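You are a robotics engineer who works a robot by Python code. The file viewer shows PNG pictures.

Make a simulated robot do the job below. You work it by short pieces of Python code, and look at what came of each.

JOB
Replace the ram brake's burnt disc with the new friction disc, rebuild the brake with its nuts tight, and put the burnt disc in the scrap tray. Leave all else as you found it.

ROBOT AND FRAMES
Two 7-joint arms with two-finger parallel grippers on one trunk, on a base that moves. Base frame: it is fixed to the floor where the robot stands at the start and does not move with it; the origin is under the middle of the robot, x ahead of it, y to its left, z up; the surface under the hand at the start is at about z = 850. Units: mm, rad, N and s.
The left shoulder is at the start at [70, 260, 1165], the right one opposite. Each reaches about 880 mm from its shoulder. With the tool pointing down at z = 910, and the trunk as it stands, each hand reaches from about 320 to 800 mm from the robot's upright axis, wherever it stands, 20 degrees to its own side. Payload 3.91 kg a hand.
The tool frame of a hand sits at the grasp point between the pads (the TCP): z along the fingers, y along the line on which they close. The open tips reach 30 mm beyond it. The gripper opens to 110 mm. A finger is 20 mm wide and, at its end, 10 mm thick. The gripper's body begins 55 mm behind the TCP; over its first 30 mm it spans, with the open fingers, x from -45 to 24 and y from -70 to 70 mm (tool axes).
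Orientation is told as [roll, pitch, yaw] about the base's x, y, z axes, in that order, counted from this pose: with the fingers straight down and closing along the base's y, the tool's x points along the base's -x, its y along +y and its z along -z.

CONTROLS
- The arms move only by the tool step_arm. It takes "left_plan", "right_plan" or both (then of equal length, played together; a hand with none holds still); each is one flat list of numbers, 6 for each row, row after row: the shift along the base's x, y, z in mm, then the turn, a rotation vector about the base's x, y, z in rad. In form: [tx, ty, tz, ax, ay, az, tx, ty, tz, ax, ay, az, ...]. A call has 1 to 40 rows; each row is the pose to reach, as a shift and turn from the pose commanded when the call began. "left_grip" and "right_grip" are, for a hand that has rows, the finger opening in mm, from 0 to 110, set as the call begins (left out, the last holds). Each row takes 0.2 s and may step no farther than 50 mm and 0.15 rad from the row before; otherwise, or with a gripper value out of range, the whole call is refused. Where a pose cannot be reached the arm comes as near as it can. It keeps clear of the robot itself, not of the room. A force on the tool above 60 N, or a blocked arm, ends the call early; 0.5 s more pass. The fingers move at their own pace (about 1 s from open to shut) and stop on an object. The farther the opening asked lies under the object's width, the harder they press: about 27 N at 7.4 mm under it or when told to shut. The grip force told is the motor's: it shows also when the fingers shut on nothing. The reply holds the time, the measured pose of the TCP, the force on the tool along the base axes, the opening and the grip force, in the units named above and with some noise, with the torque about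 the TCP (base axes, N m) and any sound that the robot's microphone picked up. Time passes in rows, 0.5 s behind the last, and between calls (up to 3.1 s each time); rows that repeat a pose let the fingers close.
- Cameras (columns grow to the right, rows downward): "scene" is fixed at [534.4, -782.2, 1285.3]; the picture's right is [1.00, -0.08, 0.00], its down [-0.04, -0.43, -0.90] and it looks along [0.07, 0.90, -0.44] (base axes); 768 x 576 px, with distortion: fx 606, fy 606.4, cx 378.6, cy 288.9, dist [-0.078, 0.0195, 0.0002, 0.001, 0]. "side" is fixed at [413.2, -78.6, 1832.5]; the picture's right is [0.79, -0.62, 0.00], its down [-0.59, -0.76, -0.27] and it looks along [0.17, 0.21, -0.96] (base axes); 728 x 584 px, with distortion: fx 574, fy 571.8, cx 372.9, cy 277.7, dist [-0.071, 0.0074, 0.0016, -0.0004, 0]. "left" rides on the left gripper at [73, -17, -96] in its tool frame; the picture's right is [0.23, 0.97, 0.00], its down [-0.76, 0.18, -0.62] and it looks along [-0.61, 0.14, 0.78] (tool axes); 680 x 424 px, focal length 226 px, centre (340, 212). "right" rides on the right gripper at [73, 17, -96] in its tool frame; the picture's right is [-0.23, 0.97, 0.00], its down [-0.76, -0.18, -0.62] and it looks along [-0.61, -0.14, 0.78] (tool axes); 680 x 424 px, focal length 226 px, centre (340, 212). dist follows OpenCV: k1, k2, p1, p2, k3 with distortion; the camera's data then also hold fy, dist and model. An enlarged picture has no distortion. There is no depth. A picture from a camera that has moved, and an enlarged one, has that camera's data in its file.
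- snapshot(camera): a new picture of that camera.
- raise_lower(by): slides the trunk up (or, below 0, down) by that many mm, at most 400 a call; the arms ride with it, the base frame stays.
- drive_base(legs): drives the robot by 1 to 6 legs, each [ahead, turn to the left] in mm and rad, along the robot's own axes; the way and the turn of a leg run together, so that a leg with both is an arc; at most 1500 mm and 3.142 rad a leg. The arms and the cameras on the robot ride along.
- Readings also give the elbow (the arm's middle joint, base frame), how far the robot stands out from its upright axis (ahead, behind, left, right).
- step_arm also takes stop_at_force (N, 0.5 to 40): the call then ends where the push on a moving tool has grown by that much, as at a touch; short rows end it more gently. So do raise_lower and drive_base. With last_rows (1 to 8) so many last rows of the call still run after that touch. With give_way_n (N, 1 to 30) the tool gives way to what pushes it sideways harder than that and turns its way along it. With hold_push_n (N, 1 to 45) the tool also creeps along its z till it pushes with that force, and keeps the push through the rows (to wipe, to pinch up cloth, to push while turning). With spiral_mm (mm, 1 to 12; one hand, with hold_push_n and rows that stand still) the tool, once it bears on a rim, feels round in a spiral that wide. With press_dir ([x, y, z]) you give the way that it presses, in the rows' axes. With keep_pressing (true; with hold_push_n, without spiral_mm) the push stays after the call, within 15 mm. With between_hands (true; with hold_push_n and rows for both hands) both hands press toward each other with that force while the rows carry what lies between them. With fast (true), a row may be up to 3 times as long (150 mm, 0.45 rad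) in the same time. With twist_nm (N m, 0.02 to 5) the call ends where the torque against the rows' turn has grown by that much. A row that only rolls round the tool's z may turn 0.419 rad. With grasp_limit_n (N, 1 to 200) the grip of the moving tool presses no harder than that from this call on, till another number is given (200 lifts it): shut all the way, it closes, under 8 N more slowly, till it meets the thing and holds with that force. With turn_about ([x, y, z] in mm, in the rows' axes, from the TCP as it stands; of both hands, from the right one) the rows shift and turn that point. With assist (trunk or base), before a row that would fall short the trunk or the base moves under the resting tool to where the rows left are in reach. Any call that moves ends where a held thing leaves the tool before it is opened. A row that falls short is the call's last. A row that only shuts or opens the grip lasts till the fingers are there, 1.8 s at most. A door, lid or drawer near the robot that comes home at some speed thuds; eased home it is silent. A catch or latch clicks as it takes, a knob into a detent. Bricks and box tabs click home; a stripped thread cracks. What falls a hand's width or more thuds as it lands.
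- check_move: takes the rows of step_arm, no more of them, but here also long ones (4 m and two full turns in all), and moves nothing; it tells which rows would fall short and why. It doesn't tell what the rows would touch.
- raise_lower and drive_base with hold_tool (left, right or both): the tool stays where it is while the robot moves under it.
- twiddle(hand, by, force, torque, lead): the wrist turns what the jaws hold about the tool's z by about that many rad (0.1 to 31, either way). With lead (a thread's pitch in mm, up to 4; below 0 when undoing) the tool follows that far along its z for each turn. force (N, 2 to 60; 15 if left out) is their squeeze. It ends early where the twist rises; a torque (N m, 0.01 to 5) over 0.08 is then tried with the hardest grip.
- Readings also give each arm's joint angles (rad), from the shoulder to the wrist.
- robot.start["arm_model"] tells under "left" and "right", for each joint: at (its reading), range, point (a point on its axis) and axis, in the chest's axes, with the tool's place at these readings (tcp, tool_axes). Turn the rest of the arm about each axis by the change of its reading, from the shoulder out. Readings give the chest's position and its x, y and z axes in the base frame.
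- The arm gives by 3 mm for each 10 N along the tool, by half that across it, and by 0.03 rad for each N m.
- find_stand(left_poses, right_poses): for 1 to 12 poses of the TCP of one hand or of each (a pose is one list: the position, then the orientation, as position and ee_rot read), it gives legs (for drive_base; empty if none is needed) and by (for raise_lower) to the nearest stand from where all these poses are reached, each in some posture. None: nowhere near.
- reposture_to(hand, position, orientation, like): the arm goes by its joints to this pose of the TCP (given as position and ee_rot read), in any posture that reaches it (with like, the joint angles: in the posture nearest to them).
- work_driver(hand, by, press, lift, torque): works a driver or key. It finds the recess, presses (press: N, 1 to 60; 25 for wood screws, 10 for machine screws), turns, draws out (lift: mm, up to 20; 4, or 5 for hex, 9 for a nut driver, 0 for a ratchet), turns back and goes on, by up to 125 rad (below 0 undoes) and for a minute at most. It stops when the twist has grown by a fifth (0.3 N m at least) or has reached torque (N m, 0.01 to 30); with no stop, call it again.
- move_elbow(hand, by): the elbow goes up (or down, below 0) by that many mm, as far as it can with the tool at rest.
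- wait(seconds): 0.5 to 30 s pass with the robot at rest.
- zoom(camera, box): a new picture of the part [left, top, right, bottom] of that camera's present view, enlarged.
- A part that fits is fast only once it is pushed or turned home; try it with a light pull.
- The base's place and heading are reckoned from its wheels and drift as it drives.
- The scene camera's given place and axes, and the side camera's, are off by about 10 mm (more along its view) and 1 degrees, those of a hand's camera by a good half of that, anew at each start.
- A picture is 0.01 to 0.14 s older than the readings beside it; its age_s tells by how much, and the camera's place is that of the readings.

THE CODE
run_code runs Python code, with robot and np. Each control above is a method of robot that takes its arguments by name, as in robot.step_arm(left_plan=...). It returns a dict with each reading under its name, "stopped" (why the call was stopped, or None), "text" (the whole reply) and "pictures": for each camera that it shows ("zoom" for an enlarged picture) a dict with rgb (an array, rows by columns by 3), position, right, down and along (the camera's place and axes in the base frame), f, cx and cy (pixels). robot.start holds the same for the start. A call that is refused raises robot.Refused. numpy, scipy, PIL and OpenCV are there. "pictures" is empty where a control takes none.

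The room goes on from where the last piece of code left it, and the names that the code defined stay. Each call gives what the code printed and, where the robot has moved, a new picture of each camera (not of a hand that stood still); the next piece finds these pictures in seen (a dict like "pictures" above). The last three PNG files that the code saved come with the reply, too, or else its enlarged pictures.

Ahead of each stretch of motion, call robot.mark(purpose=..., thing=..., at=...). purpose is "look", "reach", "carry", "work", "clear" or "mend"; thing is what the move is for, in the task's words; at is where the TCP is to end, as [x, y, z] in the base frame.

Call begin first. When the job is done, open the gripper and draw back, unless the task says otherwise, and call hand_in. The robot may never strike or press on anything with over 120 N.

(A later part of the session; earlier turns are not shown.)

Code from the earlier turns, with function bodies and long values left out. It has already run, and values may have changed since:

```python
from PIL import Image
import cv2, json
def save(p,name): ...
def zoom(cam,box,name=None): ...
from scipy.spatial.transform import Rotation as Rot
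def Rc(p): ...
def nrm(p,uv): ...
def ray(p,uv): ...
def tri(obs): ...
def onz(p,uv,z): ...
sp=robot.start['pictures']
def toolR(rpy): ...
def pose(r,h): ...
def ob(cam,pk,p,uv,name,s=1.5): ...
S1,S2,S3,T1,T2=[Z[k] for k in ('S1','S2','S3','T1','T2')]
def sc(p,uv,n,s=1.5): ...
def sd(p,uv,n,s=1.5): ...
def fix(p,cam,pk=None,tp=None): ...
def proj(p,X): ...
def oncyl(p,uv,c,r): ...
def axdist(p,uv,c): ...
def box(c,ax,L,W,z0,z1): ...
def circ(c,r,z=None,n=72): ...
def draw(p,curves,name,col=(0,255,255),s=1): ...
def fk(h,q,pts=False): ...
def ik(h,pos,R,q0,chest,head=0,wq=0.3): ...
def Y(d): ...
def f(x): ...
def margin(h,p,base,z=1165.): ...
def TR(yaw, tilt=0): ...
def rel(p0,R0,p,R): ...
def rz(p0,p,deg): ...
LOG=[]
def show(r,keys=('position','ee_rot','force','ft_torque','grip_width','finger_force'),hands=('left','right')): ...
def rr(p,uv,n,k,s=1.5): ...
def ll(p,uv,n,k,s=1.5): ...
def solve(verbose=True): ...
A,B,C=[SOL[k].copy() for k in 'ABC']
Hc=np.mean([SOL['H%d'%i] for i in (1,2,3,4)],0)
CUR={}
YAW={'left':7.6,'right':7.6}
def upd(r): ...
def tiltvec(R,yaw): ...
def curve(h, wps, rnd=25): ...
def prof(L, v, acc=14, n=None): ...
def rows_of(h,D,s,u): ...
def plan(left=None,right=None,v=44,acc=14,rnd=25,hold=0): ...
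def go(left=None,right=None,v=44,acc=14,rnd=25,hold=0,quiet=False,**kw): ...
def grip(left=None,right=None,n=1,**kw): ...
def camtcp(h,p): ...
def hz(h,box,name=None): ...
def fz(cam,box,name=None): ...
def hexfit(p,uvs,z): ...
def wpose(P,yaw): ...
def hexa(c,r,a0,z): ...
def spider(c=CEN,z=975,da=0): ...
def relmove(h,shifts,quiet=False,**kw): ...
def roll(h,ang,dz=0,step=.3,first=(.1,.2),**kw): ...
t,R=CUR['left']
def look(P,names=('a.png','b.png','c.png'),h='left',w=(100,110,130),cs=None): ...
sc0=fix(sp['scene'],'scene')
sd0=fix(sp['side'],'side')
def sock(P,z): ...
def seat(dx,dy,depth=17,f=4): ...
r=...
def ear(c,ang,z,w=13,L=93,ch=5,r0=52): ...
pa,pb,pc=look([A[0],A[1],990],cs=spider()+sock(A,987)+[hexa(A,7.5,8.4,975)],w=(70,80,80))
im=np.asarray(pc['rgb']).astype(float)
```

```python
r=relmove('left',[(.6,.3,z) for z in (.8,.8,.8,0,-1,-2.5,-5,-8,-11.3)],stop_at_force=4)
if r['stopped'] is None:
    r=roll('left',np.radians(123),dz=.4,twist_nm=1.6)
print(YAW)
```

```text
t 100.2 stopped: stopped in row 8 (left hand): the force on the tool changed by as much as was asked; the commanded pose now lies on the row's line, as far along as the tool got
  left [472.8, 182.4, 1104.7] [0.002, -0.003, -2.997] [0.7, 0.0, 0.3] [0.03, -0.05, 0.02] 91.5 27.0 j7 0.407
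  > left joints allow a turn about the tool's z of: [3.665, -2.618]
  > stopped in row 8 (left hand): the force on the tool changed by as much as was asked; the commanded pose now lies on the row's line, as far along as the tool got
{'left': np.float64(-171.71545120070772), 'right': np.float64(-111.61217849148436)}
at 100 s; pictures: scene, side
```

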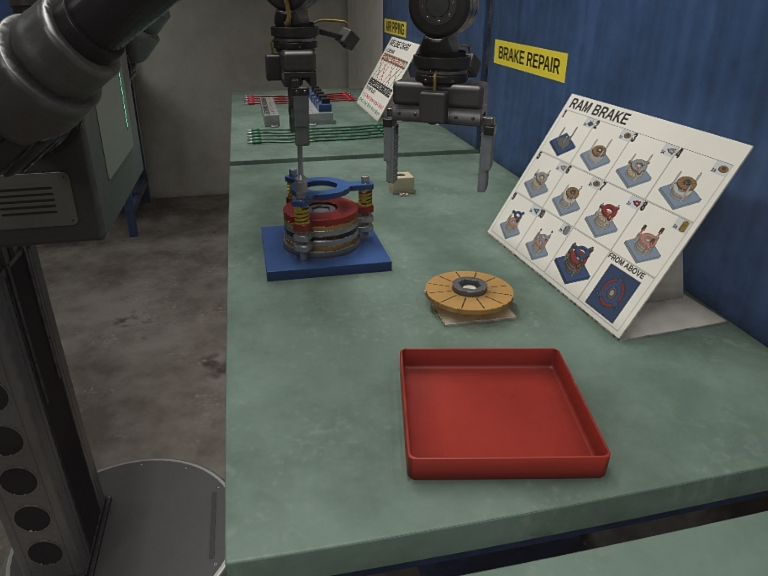

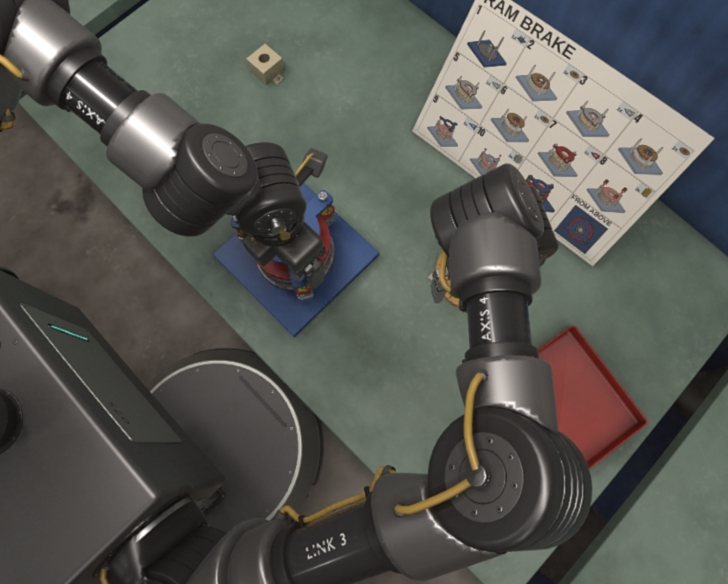

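```python
pa,pb,pc=look([A[0],A[1],990],cs=spider()+sock(A,987)+[hexa(A,7.5,8.4,975)],w=(70,80,80))
print(pc['tp'][0],camtcp('left',pc['raw'])[0])
im=np.asarray(pc['rgb']).astype(float);Image.fromarray(np.clip(im*2.2,0,255).astype(np.uint8)).save('b.png')
def fkw(r,h):
    T,RR=fk(h,r[h+'_joint angles']);M=np.array(r['chest axes']).T
    return M@T+r['chest position'],M@RR
for x in LOG[2:]:
    T,RR=fkw(x,'left');print(x['t'],x['left_position'],T-x['left_position'],x['left_joint angles'],x['chest position'],x['left_elbow'])
```

```text
[ 472.24  181.47 1104.65] [ 471.68  180.55 1104.6 ]
11.4 [680.9, 617.8, 971.6] [ 0.4  -1.65 -0.38] [1.911, 0.344, -2.421, 0.853, -1.201, 0.714, 2.094] [64.5, 155.0, 1162.9] [433.9, 576.6, 1260.9]
12.5 [680.3, 613.9, 972.0] [0.3  0.16 0.01] [1.915, 0.347, -2.412, 0.866, -1.204, 0.705, 2.1] [64.5, 155.4, 1162.9] [431.5, 578.3, 1264.6]
17.6 [450.1, 317.4, 1123.7] [-0.01 -2.   -0.12] [2.485, 0.283, -1.979, 2.103, -0.991, 0.681, 0.838] [65.0, 155.0, 1164.5] [323.7, 531.8, 1448.3]
18.4 [449.9, 320.7, 1109.0] [-0.03 -2.06 -0.07] [2.457, 0.279, -1.99, 2.119, -0.991, 0.651, 0.843] [64.8, 154.9, 1164.5] [331.3, 528.7, 1444.5]
82.0 [445.4, 301.3, 1091.2] [1.59 0.28 0.62] [2.32, 0.271, -1.794, 2.178, -1.155, 0.511, 0.6] [65.6, 156.0, 1164.2] [365.4, 530.7, 1416.0]
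84.6 [452.5, 319.7, 1110.4] [ 0.09 -0.76 -1.32] [2.337, 0.305, -1.854, 2.054, -1.168, 0.702, 0.218] [65.9, 155.5, 1164.6] [356.9, 544.8, 1415.7]
86.7 [452.9, 317.7, 1092.0] [-0.45 -0.35  0.35] [2.302, 0.298, -1.859, 2.072, -1.157, 0.66, 0.237] [65.6, 155.6, 1164.6] [366.7, 541.7, 1405.5]
87.8 [451.0, 319.3, 1092.2] [ 0.4  -1.1  -0.23] [2.314, 0.314, -1.84, 2.133, -1.148, 0.581, 0.291] [65.5, 155.6, 1164.5] [362.0, 545.7, 1411.5]
88.3 [450.7, 317.0, 1092.5] [0.11 0.2  1.24] [2.314, 0.305, -1.838, 2.129, -1.157, 0.583, 0.337] [64.7, 155.3, 1166.1] [362.8, 545.3, 1408.4]
88.8 [450.8, 318.3, 1093.1] [-0.25 -0.57  0.71] [2.311, 0.311, -1.833, 2.133, -1.157, 0.578, 0.37] [64.5, 155.7, 1166.1] [363.5, 545.9, 1408.1]
89.3 [450.7, 317.8, 1093.1] [-1.06 -0.14 -0.04] [2.311, 0.305, -1.829, 2.133, -1.162, 0.576, 0.419] [63.7, 156.9, 1165.2] [365.2, 544.3, 1406.3]
89.9 [450.7, 317.8, 1093.1] [-1.24  0.79 -0.11] [2.309, 0.309, -1.827, 2.135, -1.166, 0.576, 0.466] [63.8, 156.4, 1165.2] [365.3, 543.1, 1407.3]
90.4 [450.7, 318.0, 1093.2] [-1.02  0.3   0.  ] [2.306, 0.311, -1.822, 2.135, -1.169, 0.574, 0.518] [63.8, 156.4, 1165.2] [365.7, 545.8, 1406.6]
92.5 [450.8, 318.4, 1094.1] [-0.32 -0.86 -0.49] [2.293, 0.311, -1.81, 2.128, -1.187, 0.579, 2.461] [64.3, 155.5, 1166.3] [366.5, 549.2, 1403.0]
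96.9 [471.4, 182.2, 1109.7] [-0.15 -2.39  0.21] [2.421, -0.061, -1.92, 1.817, -0.935, 0.724, 0.408] [64.6, 154.8, 1164.9] [361.6, 406.5, 1438.4]
98.2 [470.4, 180.5, 1103.9] [ 0.38 -1.72  0.48] [2.41, -0.065, -1.92, 1.822, -0.934, 0.71, 0.414] [64.3, 154.8, 1164.8] [364.5, 404.0, 1440.1]
100.2 [472.8, 182.4, 1104.7] [-0.02 -1.75  0.13] [2.409, -0.061, -1.922, 1.82, -0.937, 0.71, 0.407] [64.6, 154.9, 1164.8] [364.7, 403.8, 1436.7]
at 100 s; pictures: a.png, c.png, b.png
```

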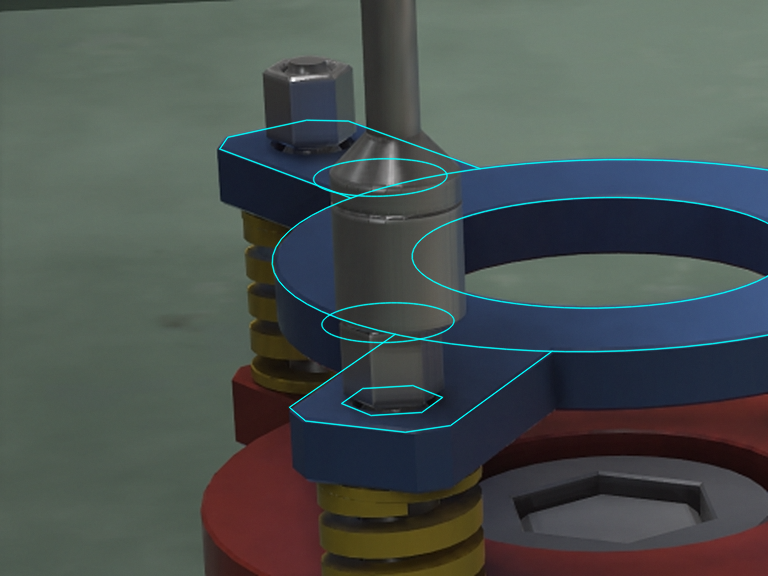

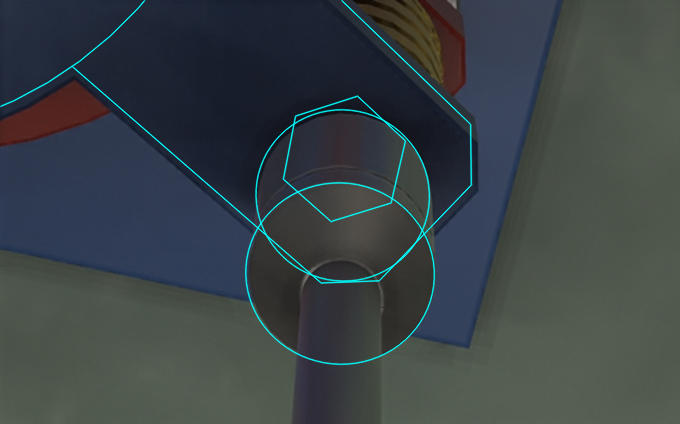

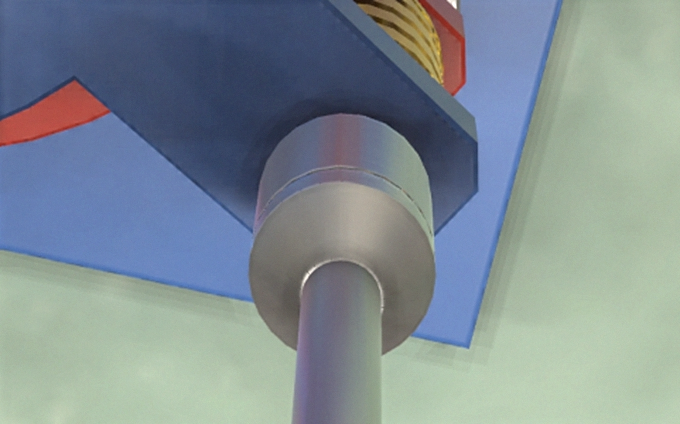

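```python
def hz(h,box,name=None):
    p=zoom(h,box,name);tp=CUR[h]
    q=fix(p,h,tp=tp);q['tp']=tp;q['raw']=p;return q
r=relmove('left',[(-1.5*u,-.5*u,0) for u in list(np.linspace(.15,1,7))+[1]*5],hold_push_n=3)
pa,pb,pc=look([A[0],A[1],990],cs=spider()+sock(A,987)+[hexa(A,7.5,8.4,975)],w=(70,80,80),names=('a.png',None,'c.png'))
```

```text
t 103.0 stopped: None
  left [471.0, 181.1, 1095.5] [0.001, -0.003, -2.997] [-0.6, 0.0, -0.5] [0.09, -0.07, 0.0] 91.5 26.8 j7 0.422
  > left joints allow a turn about the tool's z of: [3.665, -2.618]
at 103 s; pictures: scene, left, side, a.png, c.png
```

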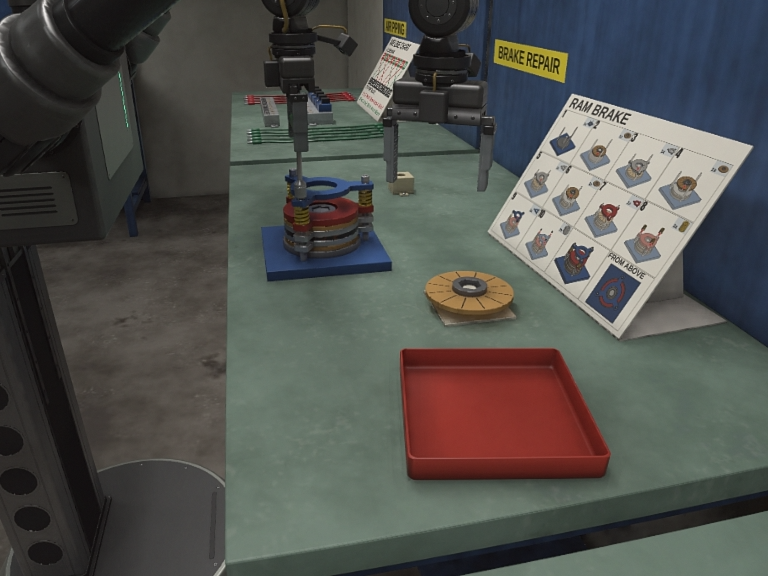

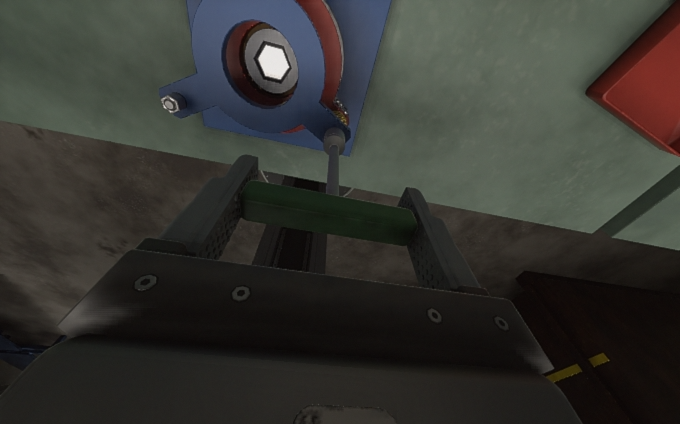

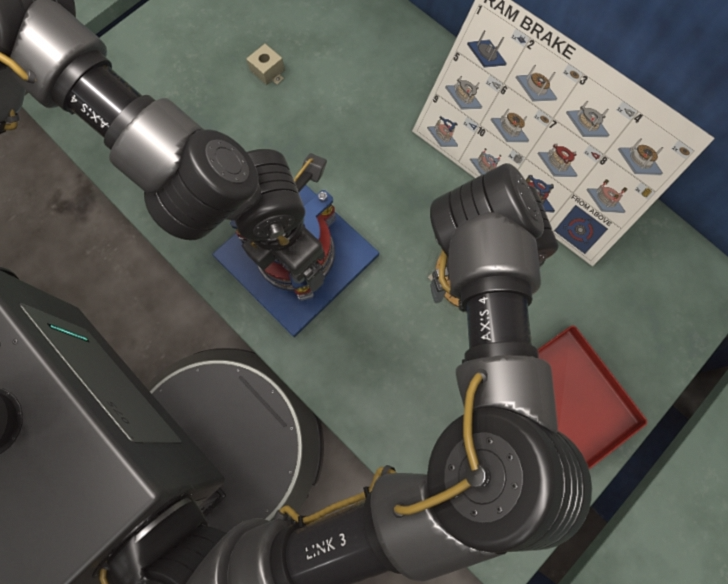

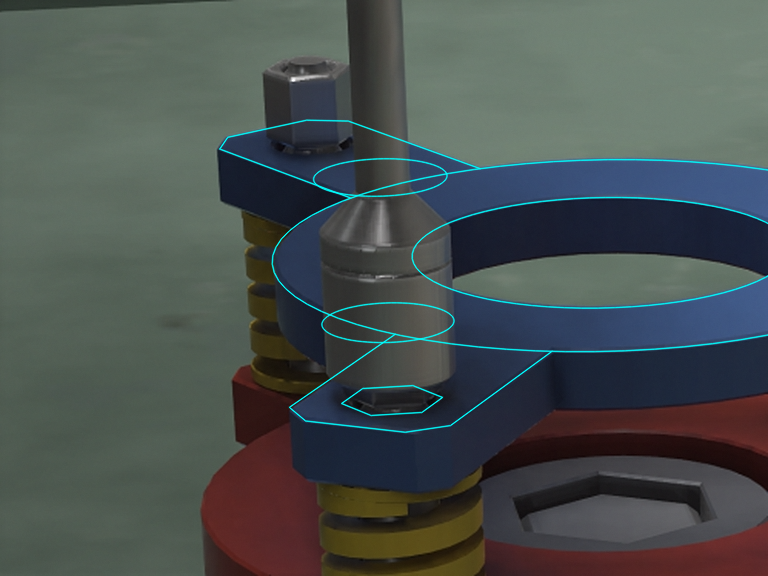

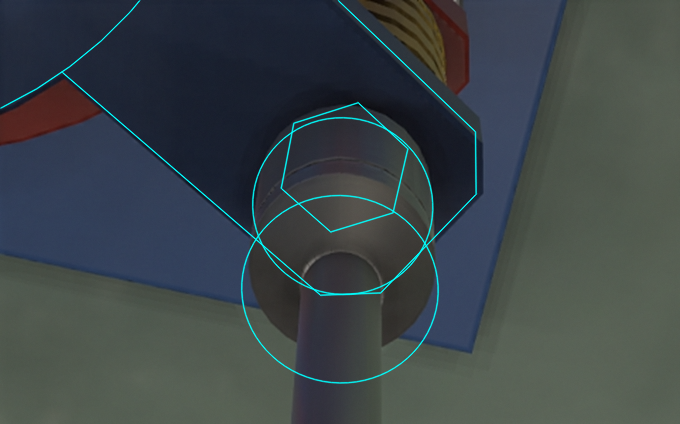

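```python
r=roll('left',np.radians(123),dz=-1.5,twist_nm=1.6)
assert r['stopped'] is None
robot.mark(purpose='carry',thing='T-handle wrench to next nut',at=[B[0],B[1],1108])
t,R=CUR['left']
r=go(left=[(t+[0,0,30],YAW['left']),([B[0],B[1]+.5,1124],-171.6),([B[0],B[1]+.5,1108],-171.6)],rnd=12,hold=1)
pa,pb,pc=look([B[0],B[1],990],cs=spider()+sock(B,991)+[hexa(B,7.5,8.4,975)],w=(70,80,80))
```

```text
t 105.6 stopped: None
  left [470.5, 182.2, 1092.4] [0.003, -0.005, -0.851] [-1.1, -2.2, -1.1] [-0.12, 0.04, -0.01] 91.5 27.2 j7 2.496
  > left joints allow a turn about the tool's z of: [5.76, -0.524]
t 110.0 stopped: None
  left [579.3, 265.8, 1109.0] [0.001, 0.005, -2.992] [0.0, -0.4, -0.1] [-0.02, 0.02, -0.02] 91.5 26.7 j7 0.073
  > left joints allow a turn about the tool's z of: [3.316, -3.142]
at 110 s; pictures: scene, left, side, a.png, b.png, c.png
```

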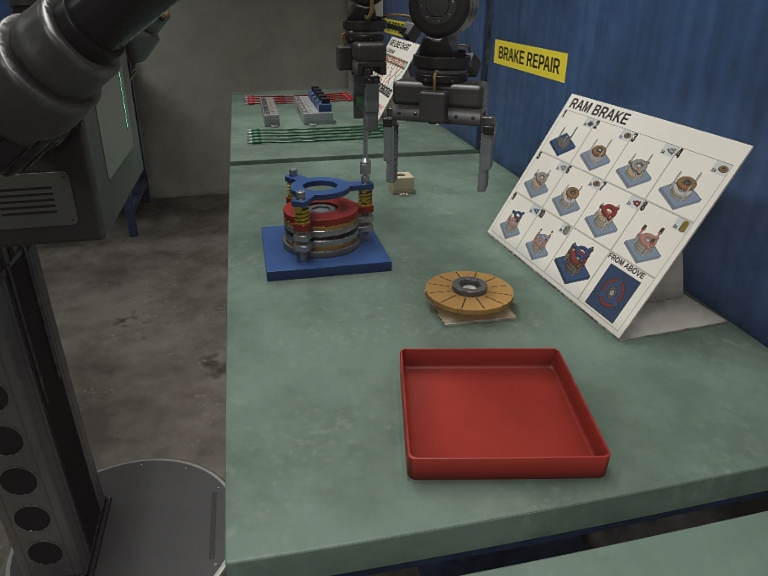

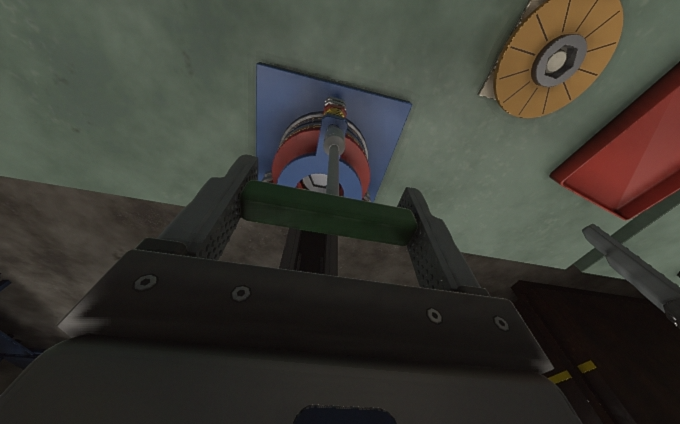

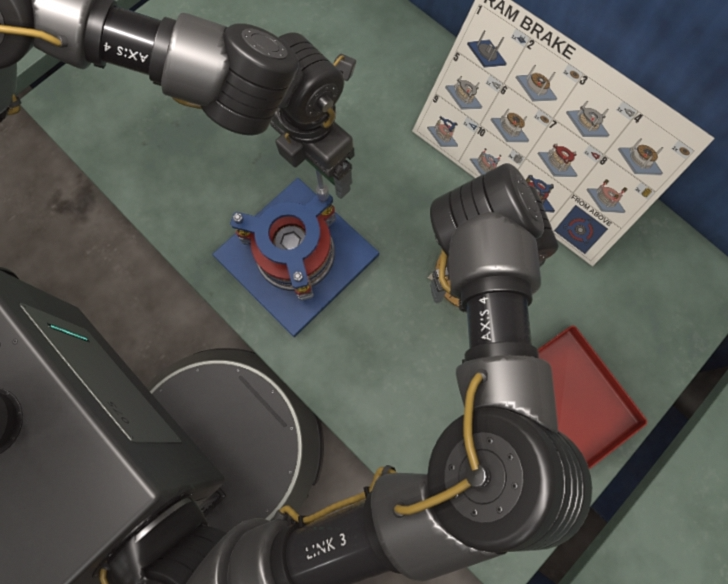

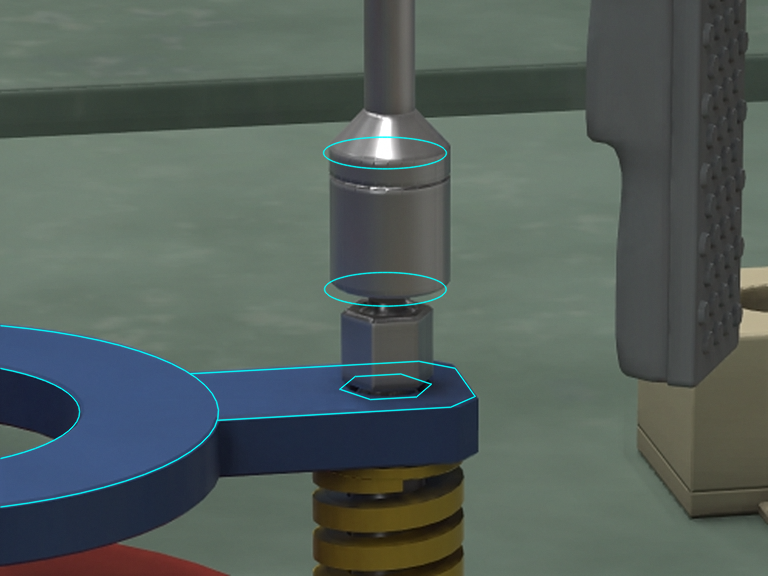

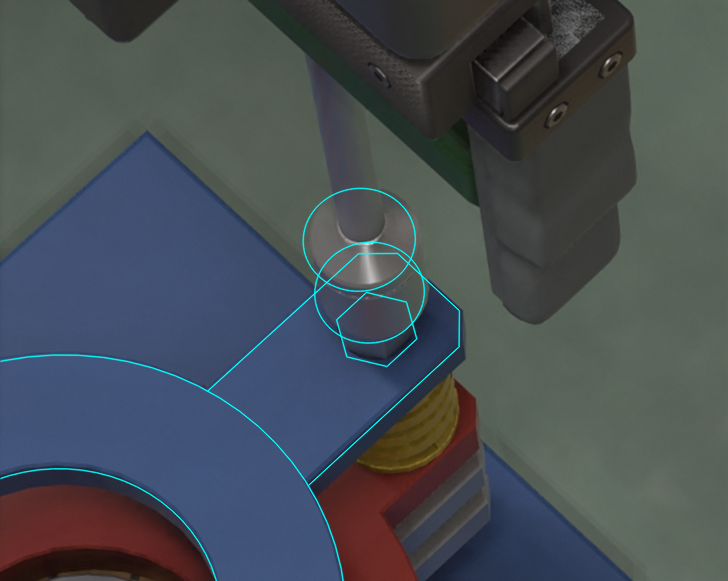

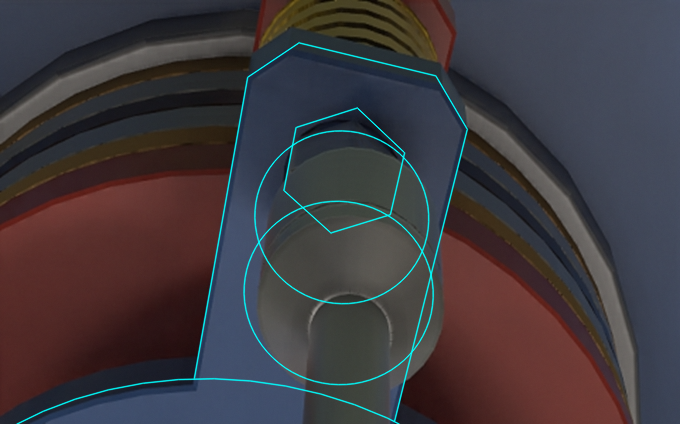

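```python
robot.mark(purpose='work',thing='nut',at=[B[0],B[1],1093])
r=relmove('left',[(-.6*u,.9*u,-z) for u,z in [(.5,1),(1,2),(1,3)]+[(1,3)]*10],hold_push_n=3)
if CUR['left'][0][2]<1099:
    r=roll('left',np.radians(123),dz=max(-4,1093.5-CUR['left'][0][2]),twist_nm=1.6)
pa,pb,pc=look([B[0],B[1],990],cs=spider()+sock(B,987)+[hexa(B,7.5,8.4,975)],w=(70,80,80),names=('a.png',None,'c.png'))
```

```text
t 112.8 stopped: None
  left [578.9, 266.6, 1092.8] [-0.001, 0.005, -2.99] [-0.5, 0.2, -1.2] [0.05, 0.0, -0.02] 91.5 26.8 j7 0.087
  > left joints allow a turn about the tool's z of: [3.316, -3.142]
t 115.5 stopped: None
  left [578.5, 267.6, 1094.0] [0.008, -0.001, -0.842] [2.1, -1.4, -1.2] [-0.08, -0.24, -0.01] 91.5 26.7 j7 2.063
  > left joints allow a turn about the tool's z of: [5.411, -1.047]
at 115 s; pictures: scene, left, side, a.png, c.png
```

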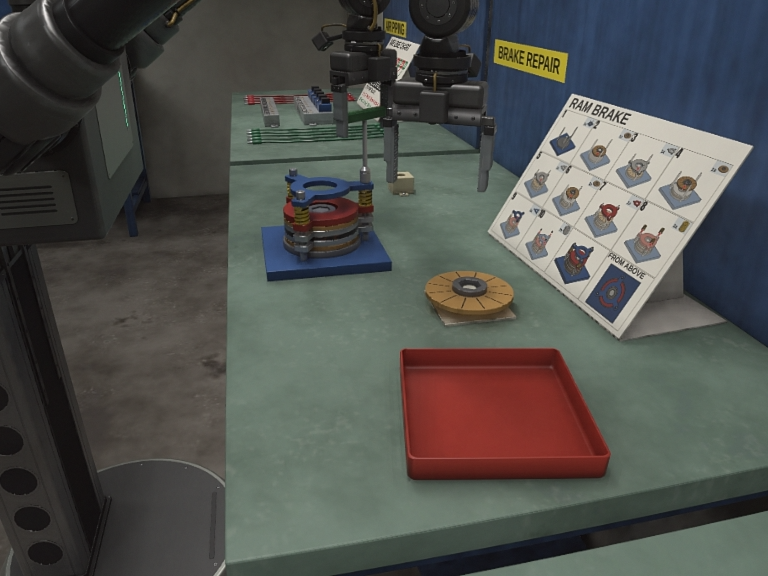

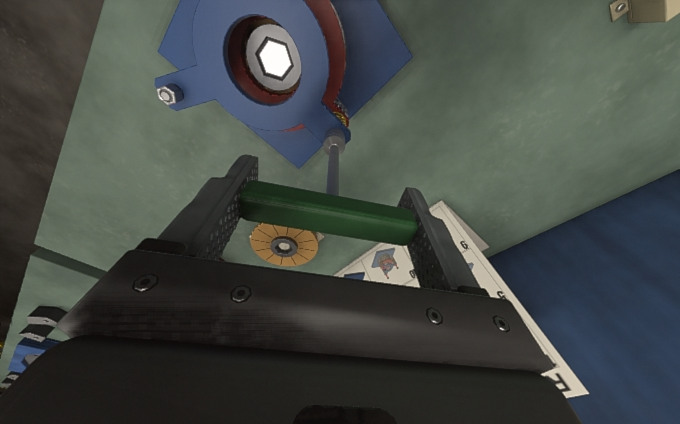

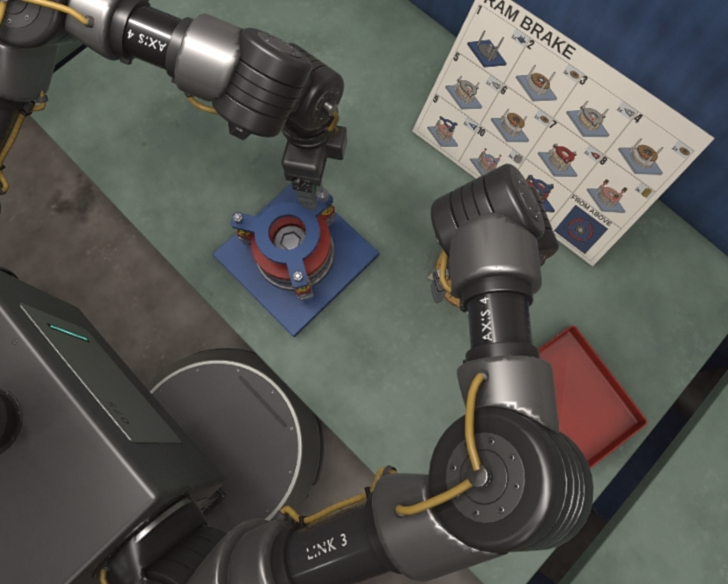

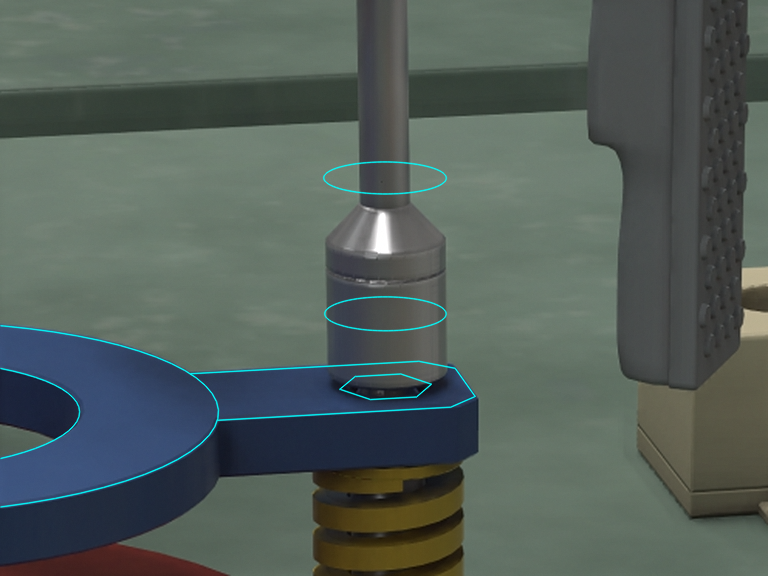

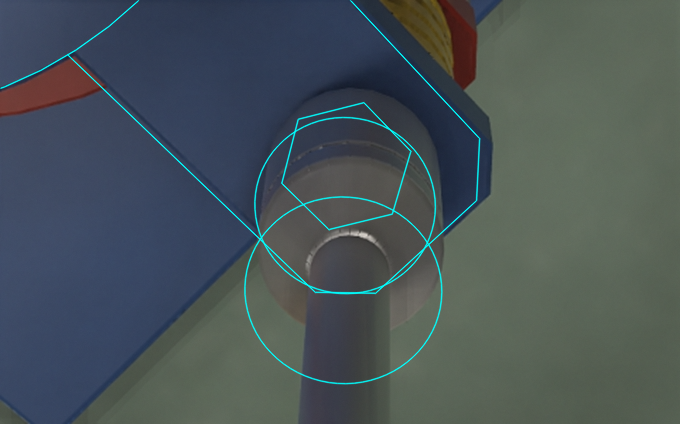

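```python
robot.mark(purpose='carry',thing='T-handle wrench to its holder',at=[680.5,615.8,973])
t,R=CUR['left']
r=go(left=[(t+[0,0,32],YAW['left']),([670,580,1080],0),([680.5,615.8,1040],8.4),([680.5,615.8,1010],8.4)],rnd=[12,40,15],hold=1)
pa,pb,pc=look([Hc[0],Hc[1],893],cs=[circ(Hc,11)]+sock(Hc,893),w=(70,80,80))
```

```text
t 118.5 stopped: None
  left [680.6, 614.1, 1009.2] [-0.013, 0.006, 0.145] [0.1, -0.2, -0.5] [0.01, -0.04, 0.0] 91.5 27.3 j7 2.042
  > left joints allow a turn about the tool's z of: [5.061, -1.047]
at 119 s; pictures: scene, left, side, a.png, b.png, c.png
```

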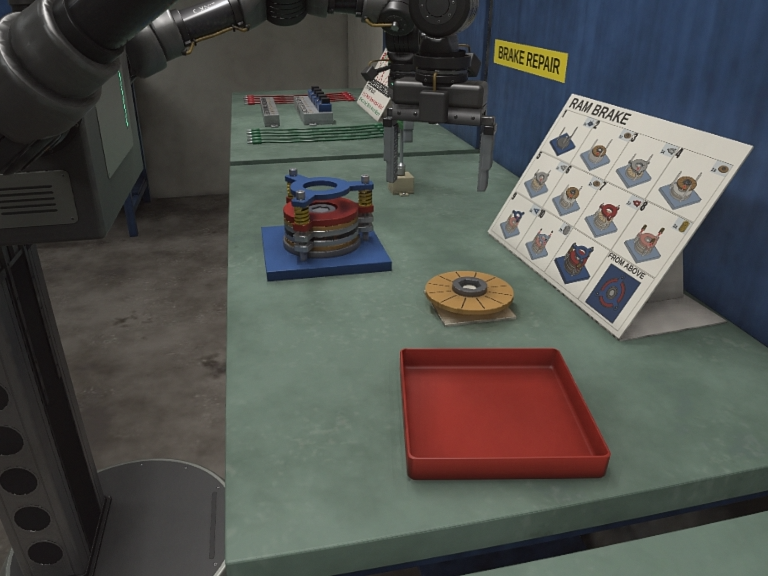

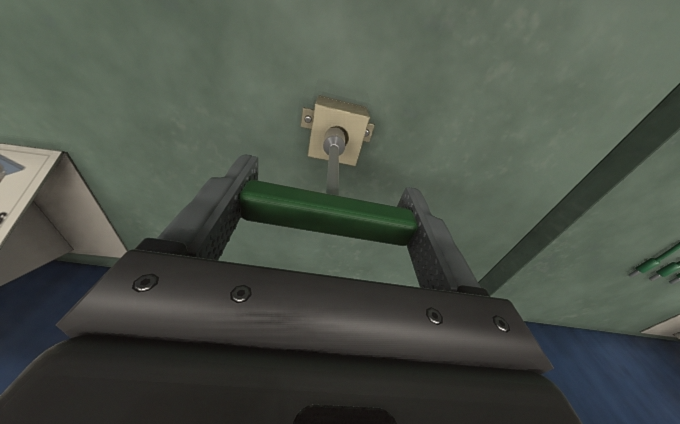

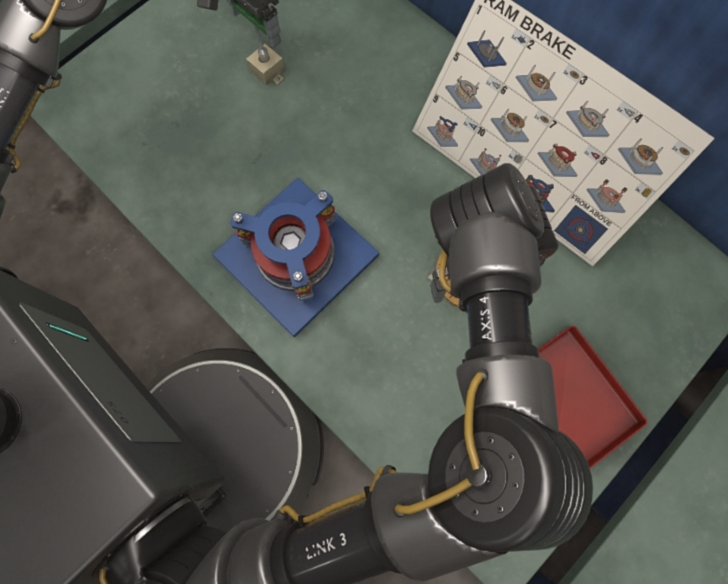

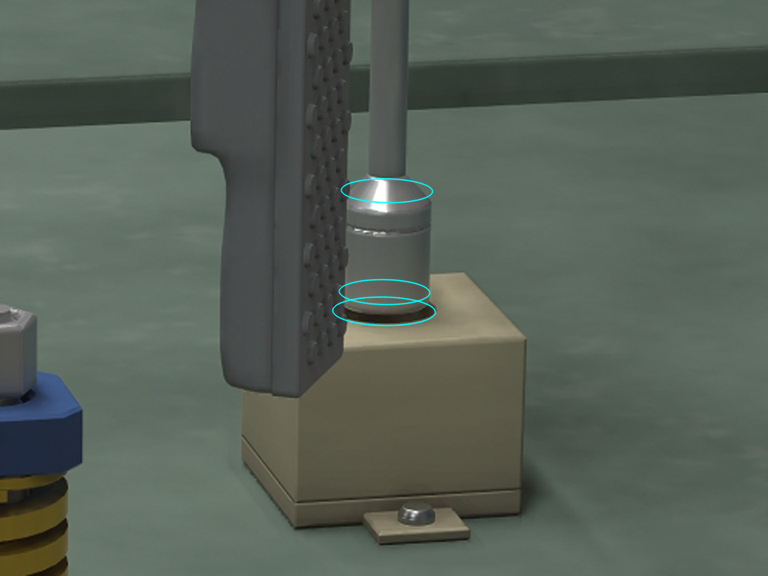

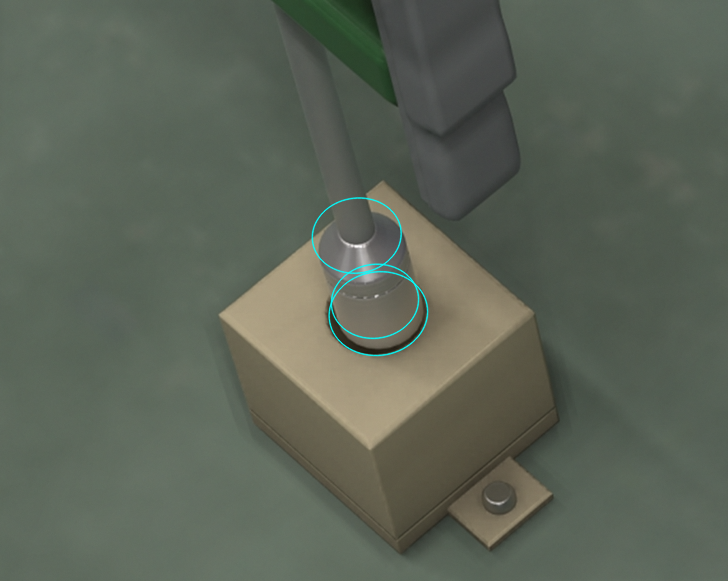

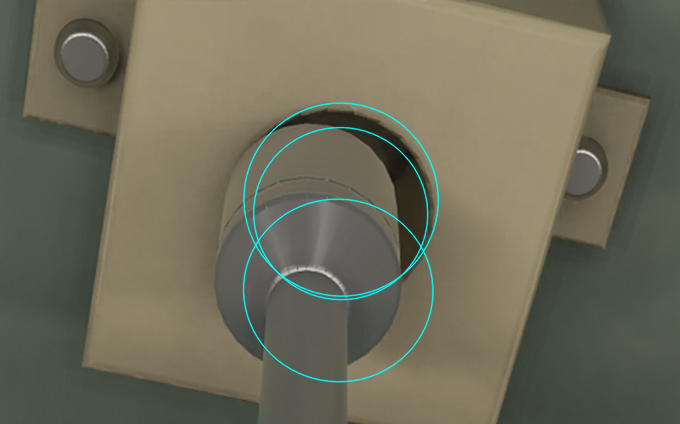

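```python
CMD={h:(CUR[h][0].copy(),CUR[h][1].copy()) for h in CUR}
CMD['right']=(np.array([659.2,-1.4,1081.]),Y(-111.7))
def cyaw(h):
    R=CMD[h][1];y=np.degrees(np.arctan2(-R[1,0],-R[0,0]));return y+360*round((YAW[h]-y)/360)
def step(quiet=False,k=.3,**kw):
    r=upd(robot.step_arm(**kw));hs=[h for h in ('left','right') if h+'_plan' in kw]
    for h in hs:
        rows=np.array(kw[h+'_plan']).reshape(-1,6);t,R=CMD[h];tm,Rm=CUR[h]
        row=rows[-1]
        if r['stopped'] is not None:
            # nearest point of the planned path
            P=np.vstack([np.zeros(6),rows]);D=np.vstack([P[i]+(P[i+1]-P[i])*u for i in range(len(P)-1) for u in np.linspace(0,1,20)])
            e=[np.linalg.norm(t+d[:3]-tm)+100*(Rot.from_rotvec(d[3:])*Rot.from_matrix(R@Rm.T)).magnitude() for d in D];row=D[int(np.argmin(e))]
        t=t+row[:3];R=Rot.from_rotvec(row[3:]).as_matrix()@R
        if 'hold_push_n' in kw: t=t+R[:,2]*((tm-t)@R[:,2])
        F=np.array(r[h+'_force']);T=np.array(r[h+'_ft_torque'])
        if np.linalg.norm(F[:2])<1.2 and np.linalg.norm(T)<.1:
            d=k*(tm-t)
            if abs(F[2])>2.5: d[2]=0
            t=t+d;R=Rot.from_rotvec(k*Rot.from_matrix(Rm@R.T).as_rotvec()).as_matrix()@R
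        CMD[h]=(t,R)
    if not quiet:
        show(r,hands=hs)
        for h in hs: print('   cmd',h,CMD[h][0],round(cyaw(h),1),tiltvec(CMD[h][1],cyaw(h))*1000)
    return r
def curve(h,wps,rnd=25):
    t0,R0=CMD[h];S=[np.r_[t0,cyaw(h),tiltvec(R0,cyaw(h))]]
    for w in wps: S.append(np.r_[w[0],w[1],w[2] if len(w)>2 else np.zeros(3)])
    S=np.array(S,float);D=[S[0]]
    def ln(a,b): return max(np.linalg.norm(a[:3]-b[:3]),(np.radians(abs(a[3]-b[3]))+np.linalg.norm(a[4:]-b[4:]))*310,1e-6)
    for i in range(1,len(S)):
        if i<len(S)-1:
            la,lb=ln(S[i-1],S[i]),ln(S[i],S[i+1]);rd=rnd[min(i-1,len(rnd)-1)] if np.ndim(rnd) else rnd
            a=S[i]+(S[i-1]-S[i])*min(.5,rd/la);b=S[i]+(S[i+1]-S[i])*min(.5,rd/lb)
            for u in np.linspace(0,1,12): D.append((1-u)**2*a+2*u*(1-u)*S[i]+u*u*b)
        else: D.append(S[i])
    D=np.array(D);s=np.r_[0,np.cumsum([ln(D[i],D[i+1]) for i in range(len(D)-1)])]
    return D,s
def rows_of(h,D,s,u):
    t0,R0=CMD[h];out=[];y0=cyaw(h)
    for x in u:
        q=np.array([np.interp(x*s[-1],s,D[:,j]) for j in range(7)])
        R=Rot.from_rotvec(q[4:]).as_matrix()@Y(q[3]);rv=Rot.from_matrix(R@R0.T).as_rotvec()
        dy=np.radians(q[3]-y0);a=np.linalg.norm(rv)
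        if a>1e-6 and abs(dy)>2.5 and abs(rv[2]-dy)>3: rv=rv/a*(a-2*np.pi)
        out+=list(q[:3]-t0)+list(rv)
    return [float(x) for x in out]
def go(left=None,right=None,v=44,acc=14,rnd=25,hold=0,**kw): return step(**plan(left,right,v,acc,rnd,hold),**kw)
def grip(left=None,right=None,n=1,**kw):
    a={}
    for h,w in (('left',left),('right',right)):
        if w is not None: a[h+'_plan']=[0.]*6*n;a[h+'_grip']=w
    return step(**a,**kw)
def relmove(h,shifts,**kw):
    rows=[]
    for s_ in shifts: rows+=[float(x) for x in (list(s_)+[0,0,0])[:6]]
    return step(**{h+'_plan':rows},**kw)
CMD['left']=(np.array([680.6,614.4,1009.5]),toolR([-.010,.005,.146]))
r=go(left=[([680,615.8,1008.5],8.4),([680,615.8,970.5],8.4)],v=5,acc=1.6,rnd=1,stop_at_force=4)
```

```text
t 121.0 stopped: None
  left [680.8, 616.8, 972.8] [0.0, 0.008, 0.145] [-0.2, 1.9, 1.2] [0.05, 0.06, 0.02] 91.5 27.6 j7 2.066
  > left joints allow a turn about the tool's z of: [5.236, -1.047]
   cmd left [680.  615.8 970.5] 8.4 [0. 0. 0.]
at 121 s; pictures: scene, left, side
```

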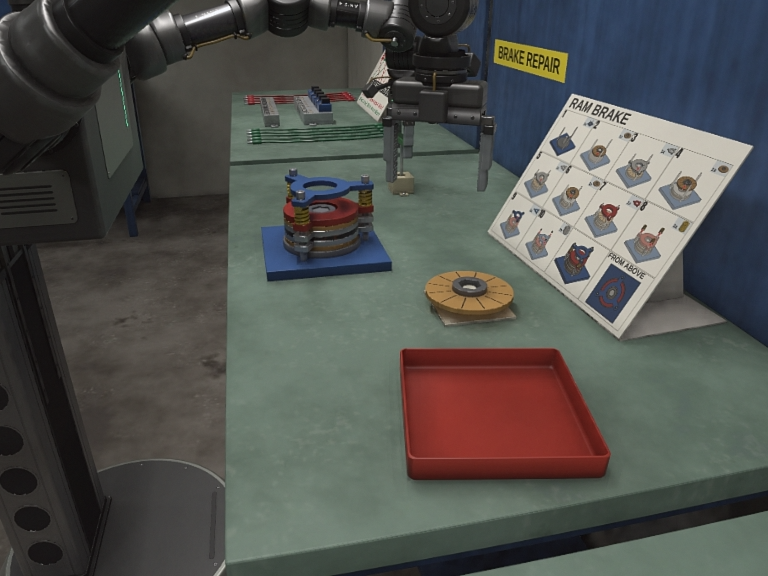

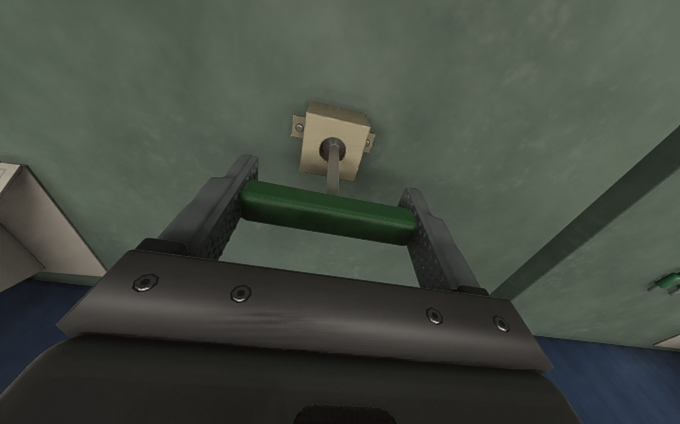

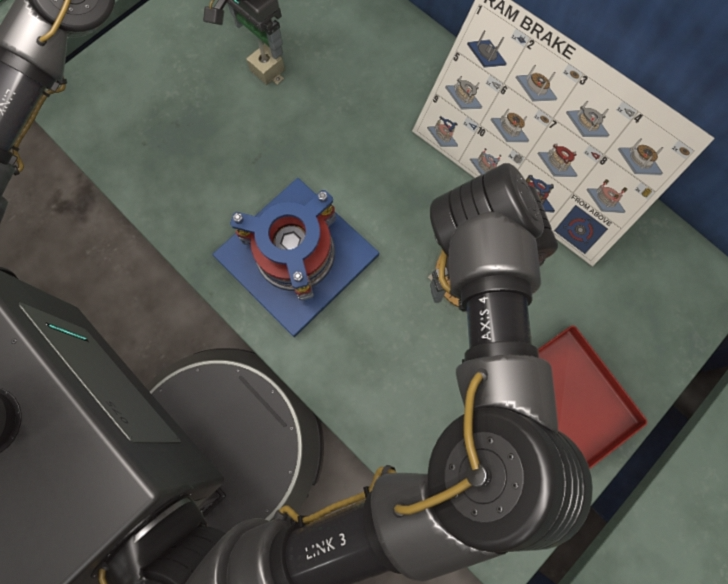

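```python
n2=zoom('scene',[275,160,385,243])
a=np.asarray(S2['rgb']);b=np.asarray(n2['rgb'])
tiles=[]
for (x,y) in [(181,245),(628,135),(129,85)]:
    tiles.append(np.vstack([cv2.resize(im[y-45:y+45,x-45:x+45],None,fx=3.4,fy=3.4,interpolation=cv2.INTER_CUBIC) for im in (a,b)]).T.transpose(1,2,0) if False else np.hstack([cv2.resize(im[y-45:y+45,x-45:x+45],None,fx=3,fy=3,interpolation=cv2.INTER_CUBIC) for im in (a,b)]))
Image.fromarray(np.vstack(tiles).astype(np.uint8)).save('a.png')
pb=fz('side',[220,180,345,290]);draw(pb,[hexa(P,7.5,8.4,987) for P in (A,B,C)],'b.png')
print(n2['f'])
robot.mark(purpose='clear',thing='T-handle wrench',at=[680,616,1025])
r=grip(left=110)
```

```text
4170.7
t 121.6 stopped: None
  left [679.6, 617.0, 969.5] [-0.001, 0.0, 0.144] [-0.4, 0.7, -0.1] [0.06, 0.01, 0.0] 109.6 0.1 j7 2.084
  > left joints allow a turn about the tool's z of: [5.236, -1.047]
   cmd left [679.88 616.16 970.2 ] 8.4 [-0.3  -0.04  0.  ]
at 122 s; pictures: scene, left, side, a.png, b.png
```

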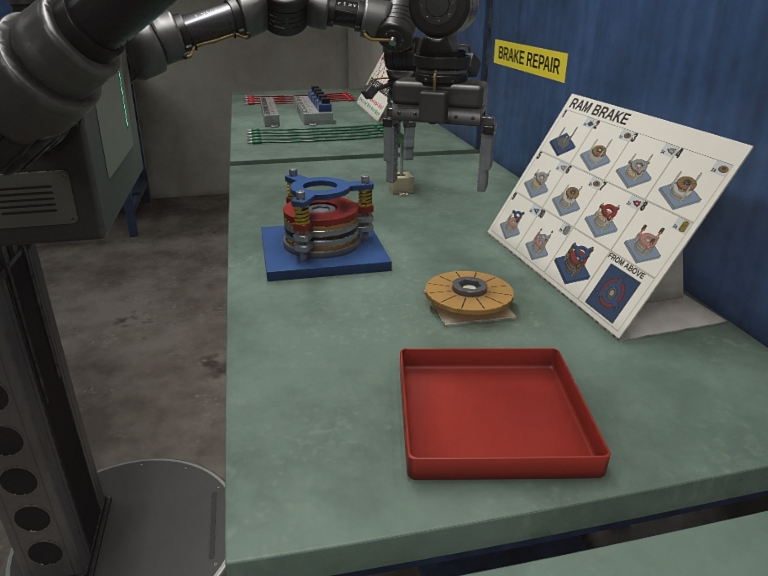

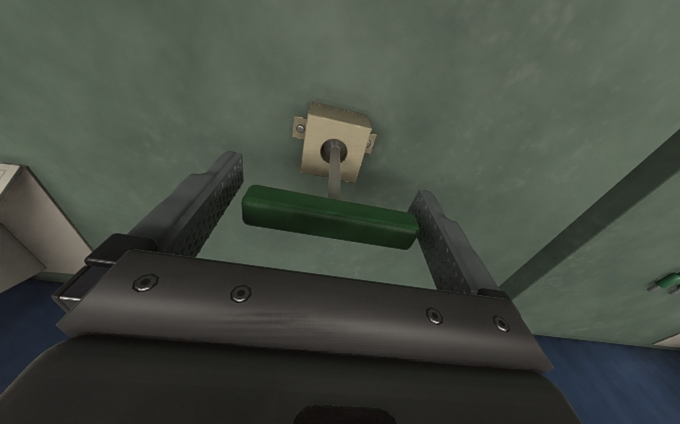

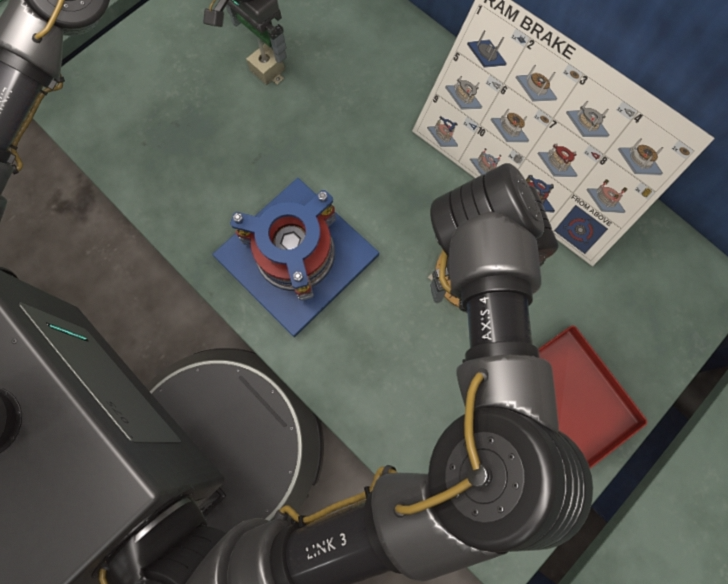

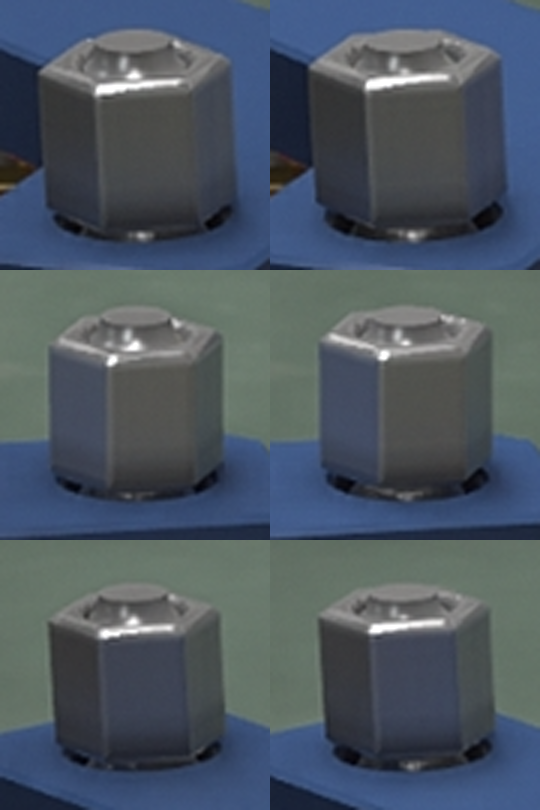

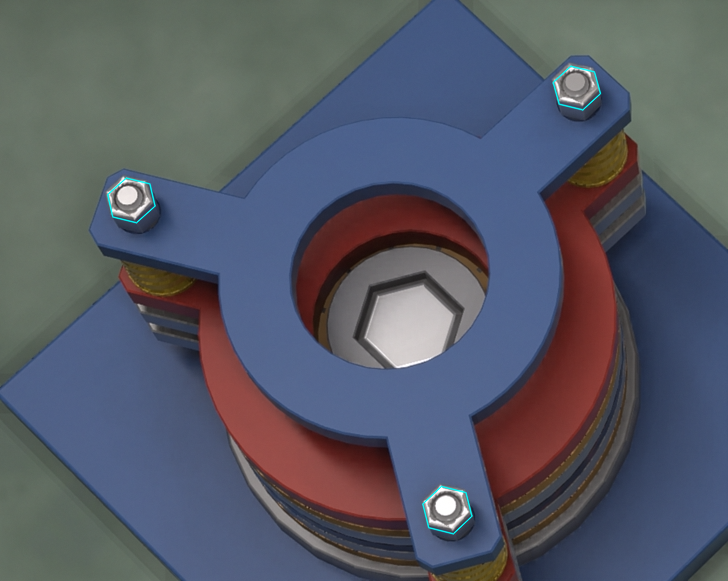

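```python
r=go(left=[([675,615,1005],8.4),([640,590,1040],0)],quiet=True)
robot.mark(purpose='reach',thing='nut',at=[C[0],C[1],1008])
r=go(left=[([C[0]+10,C[1]+20,1050],-111.6),([C[0],C[1],1030],-111.6),([C[0],C[1],1008],-111.6)],left_grip=25,rnd=[20,6],hold=1)
def fingers(h,w=None,tp=None):
    t,R=tp or CUR[h];w=(w or LOG[-1][h+'_grip_width'])/2
    return [np.array([t+R@[x,s*y,30] for x,y in [(10,w),(-10,w),(-10,w+9),(10,w+9),(10,w)]]) for s in (1,-1)]
pa,pb,pc=look([C[0],C[1],985],cs=spider()+fingers('left')+[hexa(C,7.5,8.4,987.4)],w=(70,80,130))
```

```text
t 127.9 stopped: None
  left [449.3, 316.6, 1008.3] [0.001, 0.002, -1.95] [-0.1, 0.4, 0.1] [-0.01, 0.0, 0.02] 24.5 0.1 j7 1.414
  > left joints allow a turn about the tool's z of: [4.363, -1.571]
   cmd left [ 450.47  317.71 1008.09] -111.6 [ 0.45 -0.5  -0.  ]
at 128 s; pictures: scene, left, side, a.png, b.png, c.png
```

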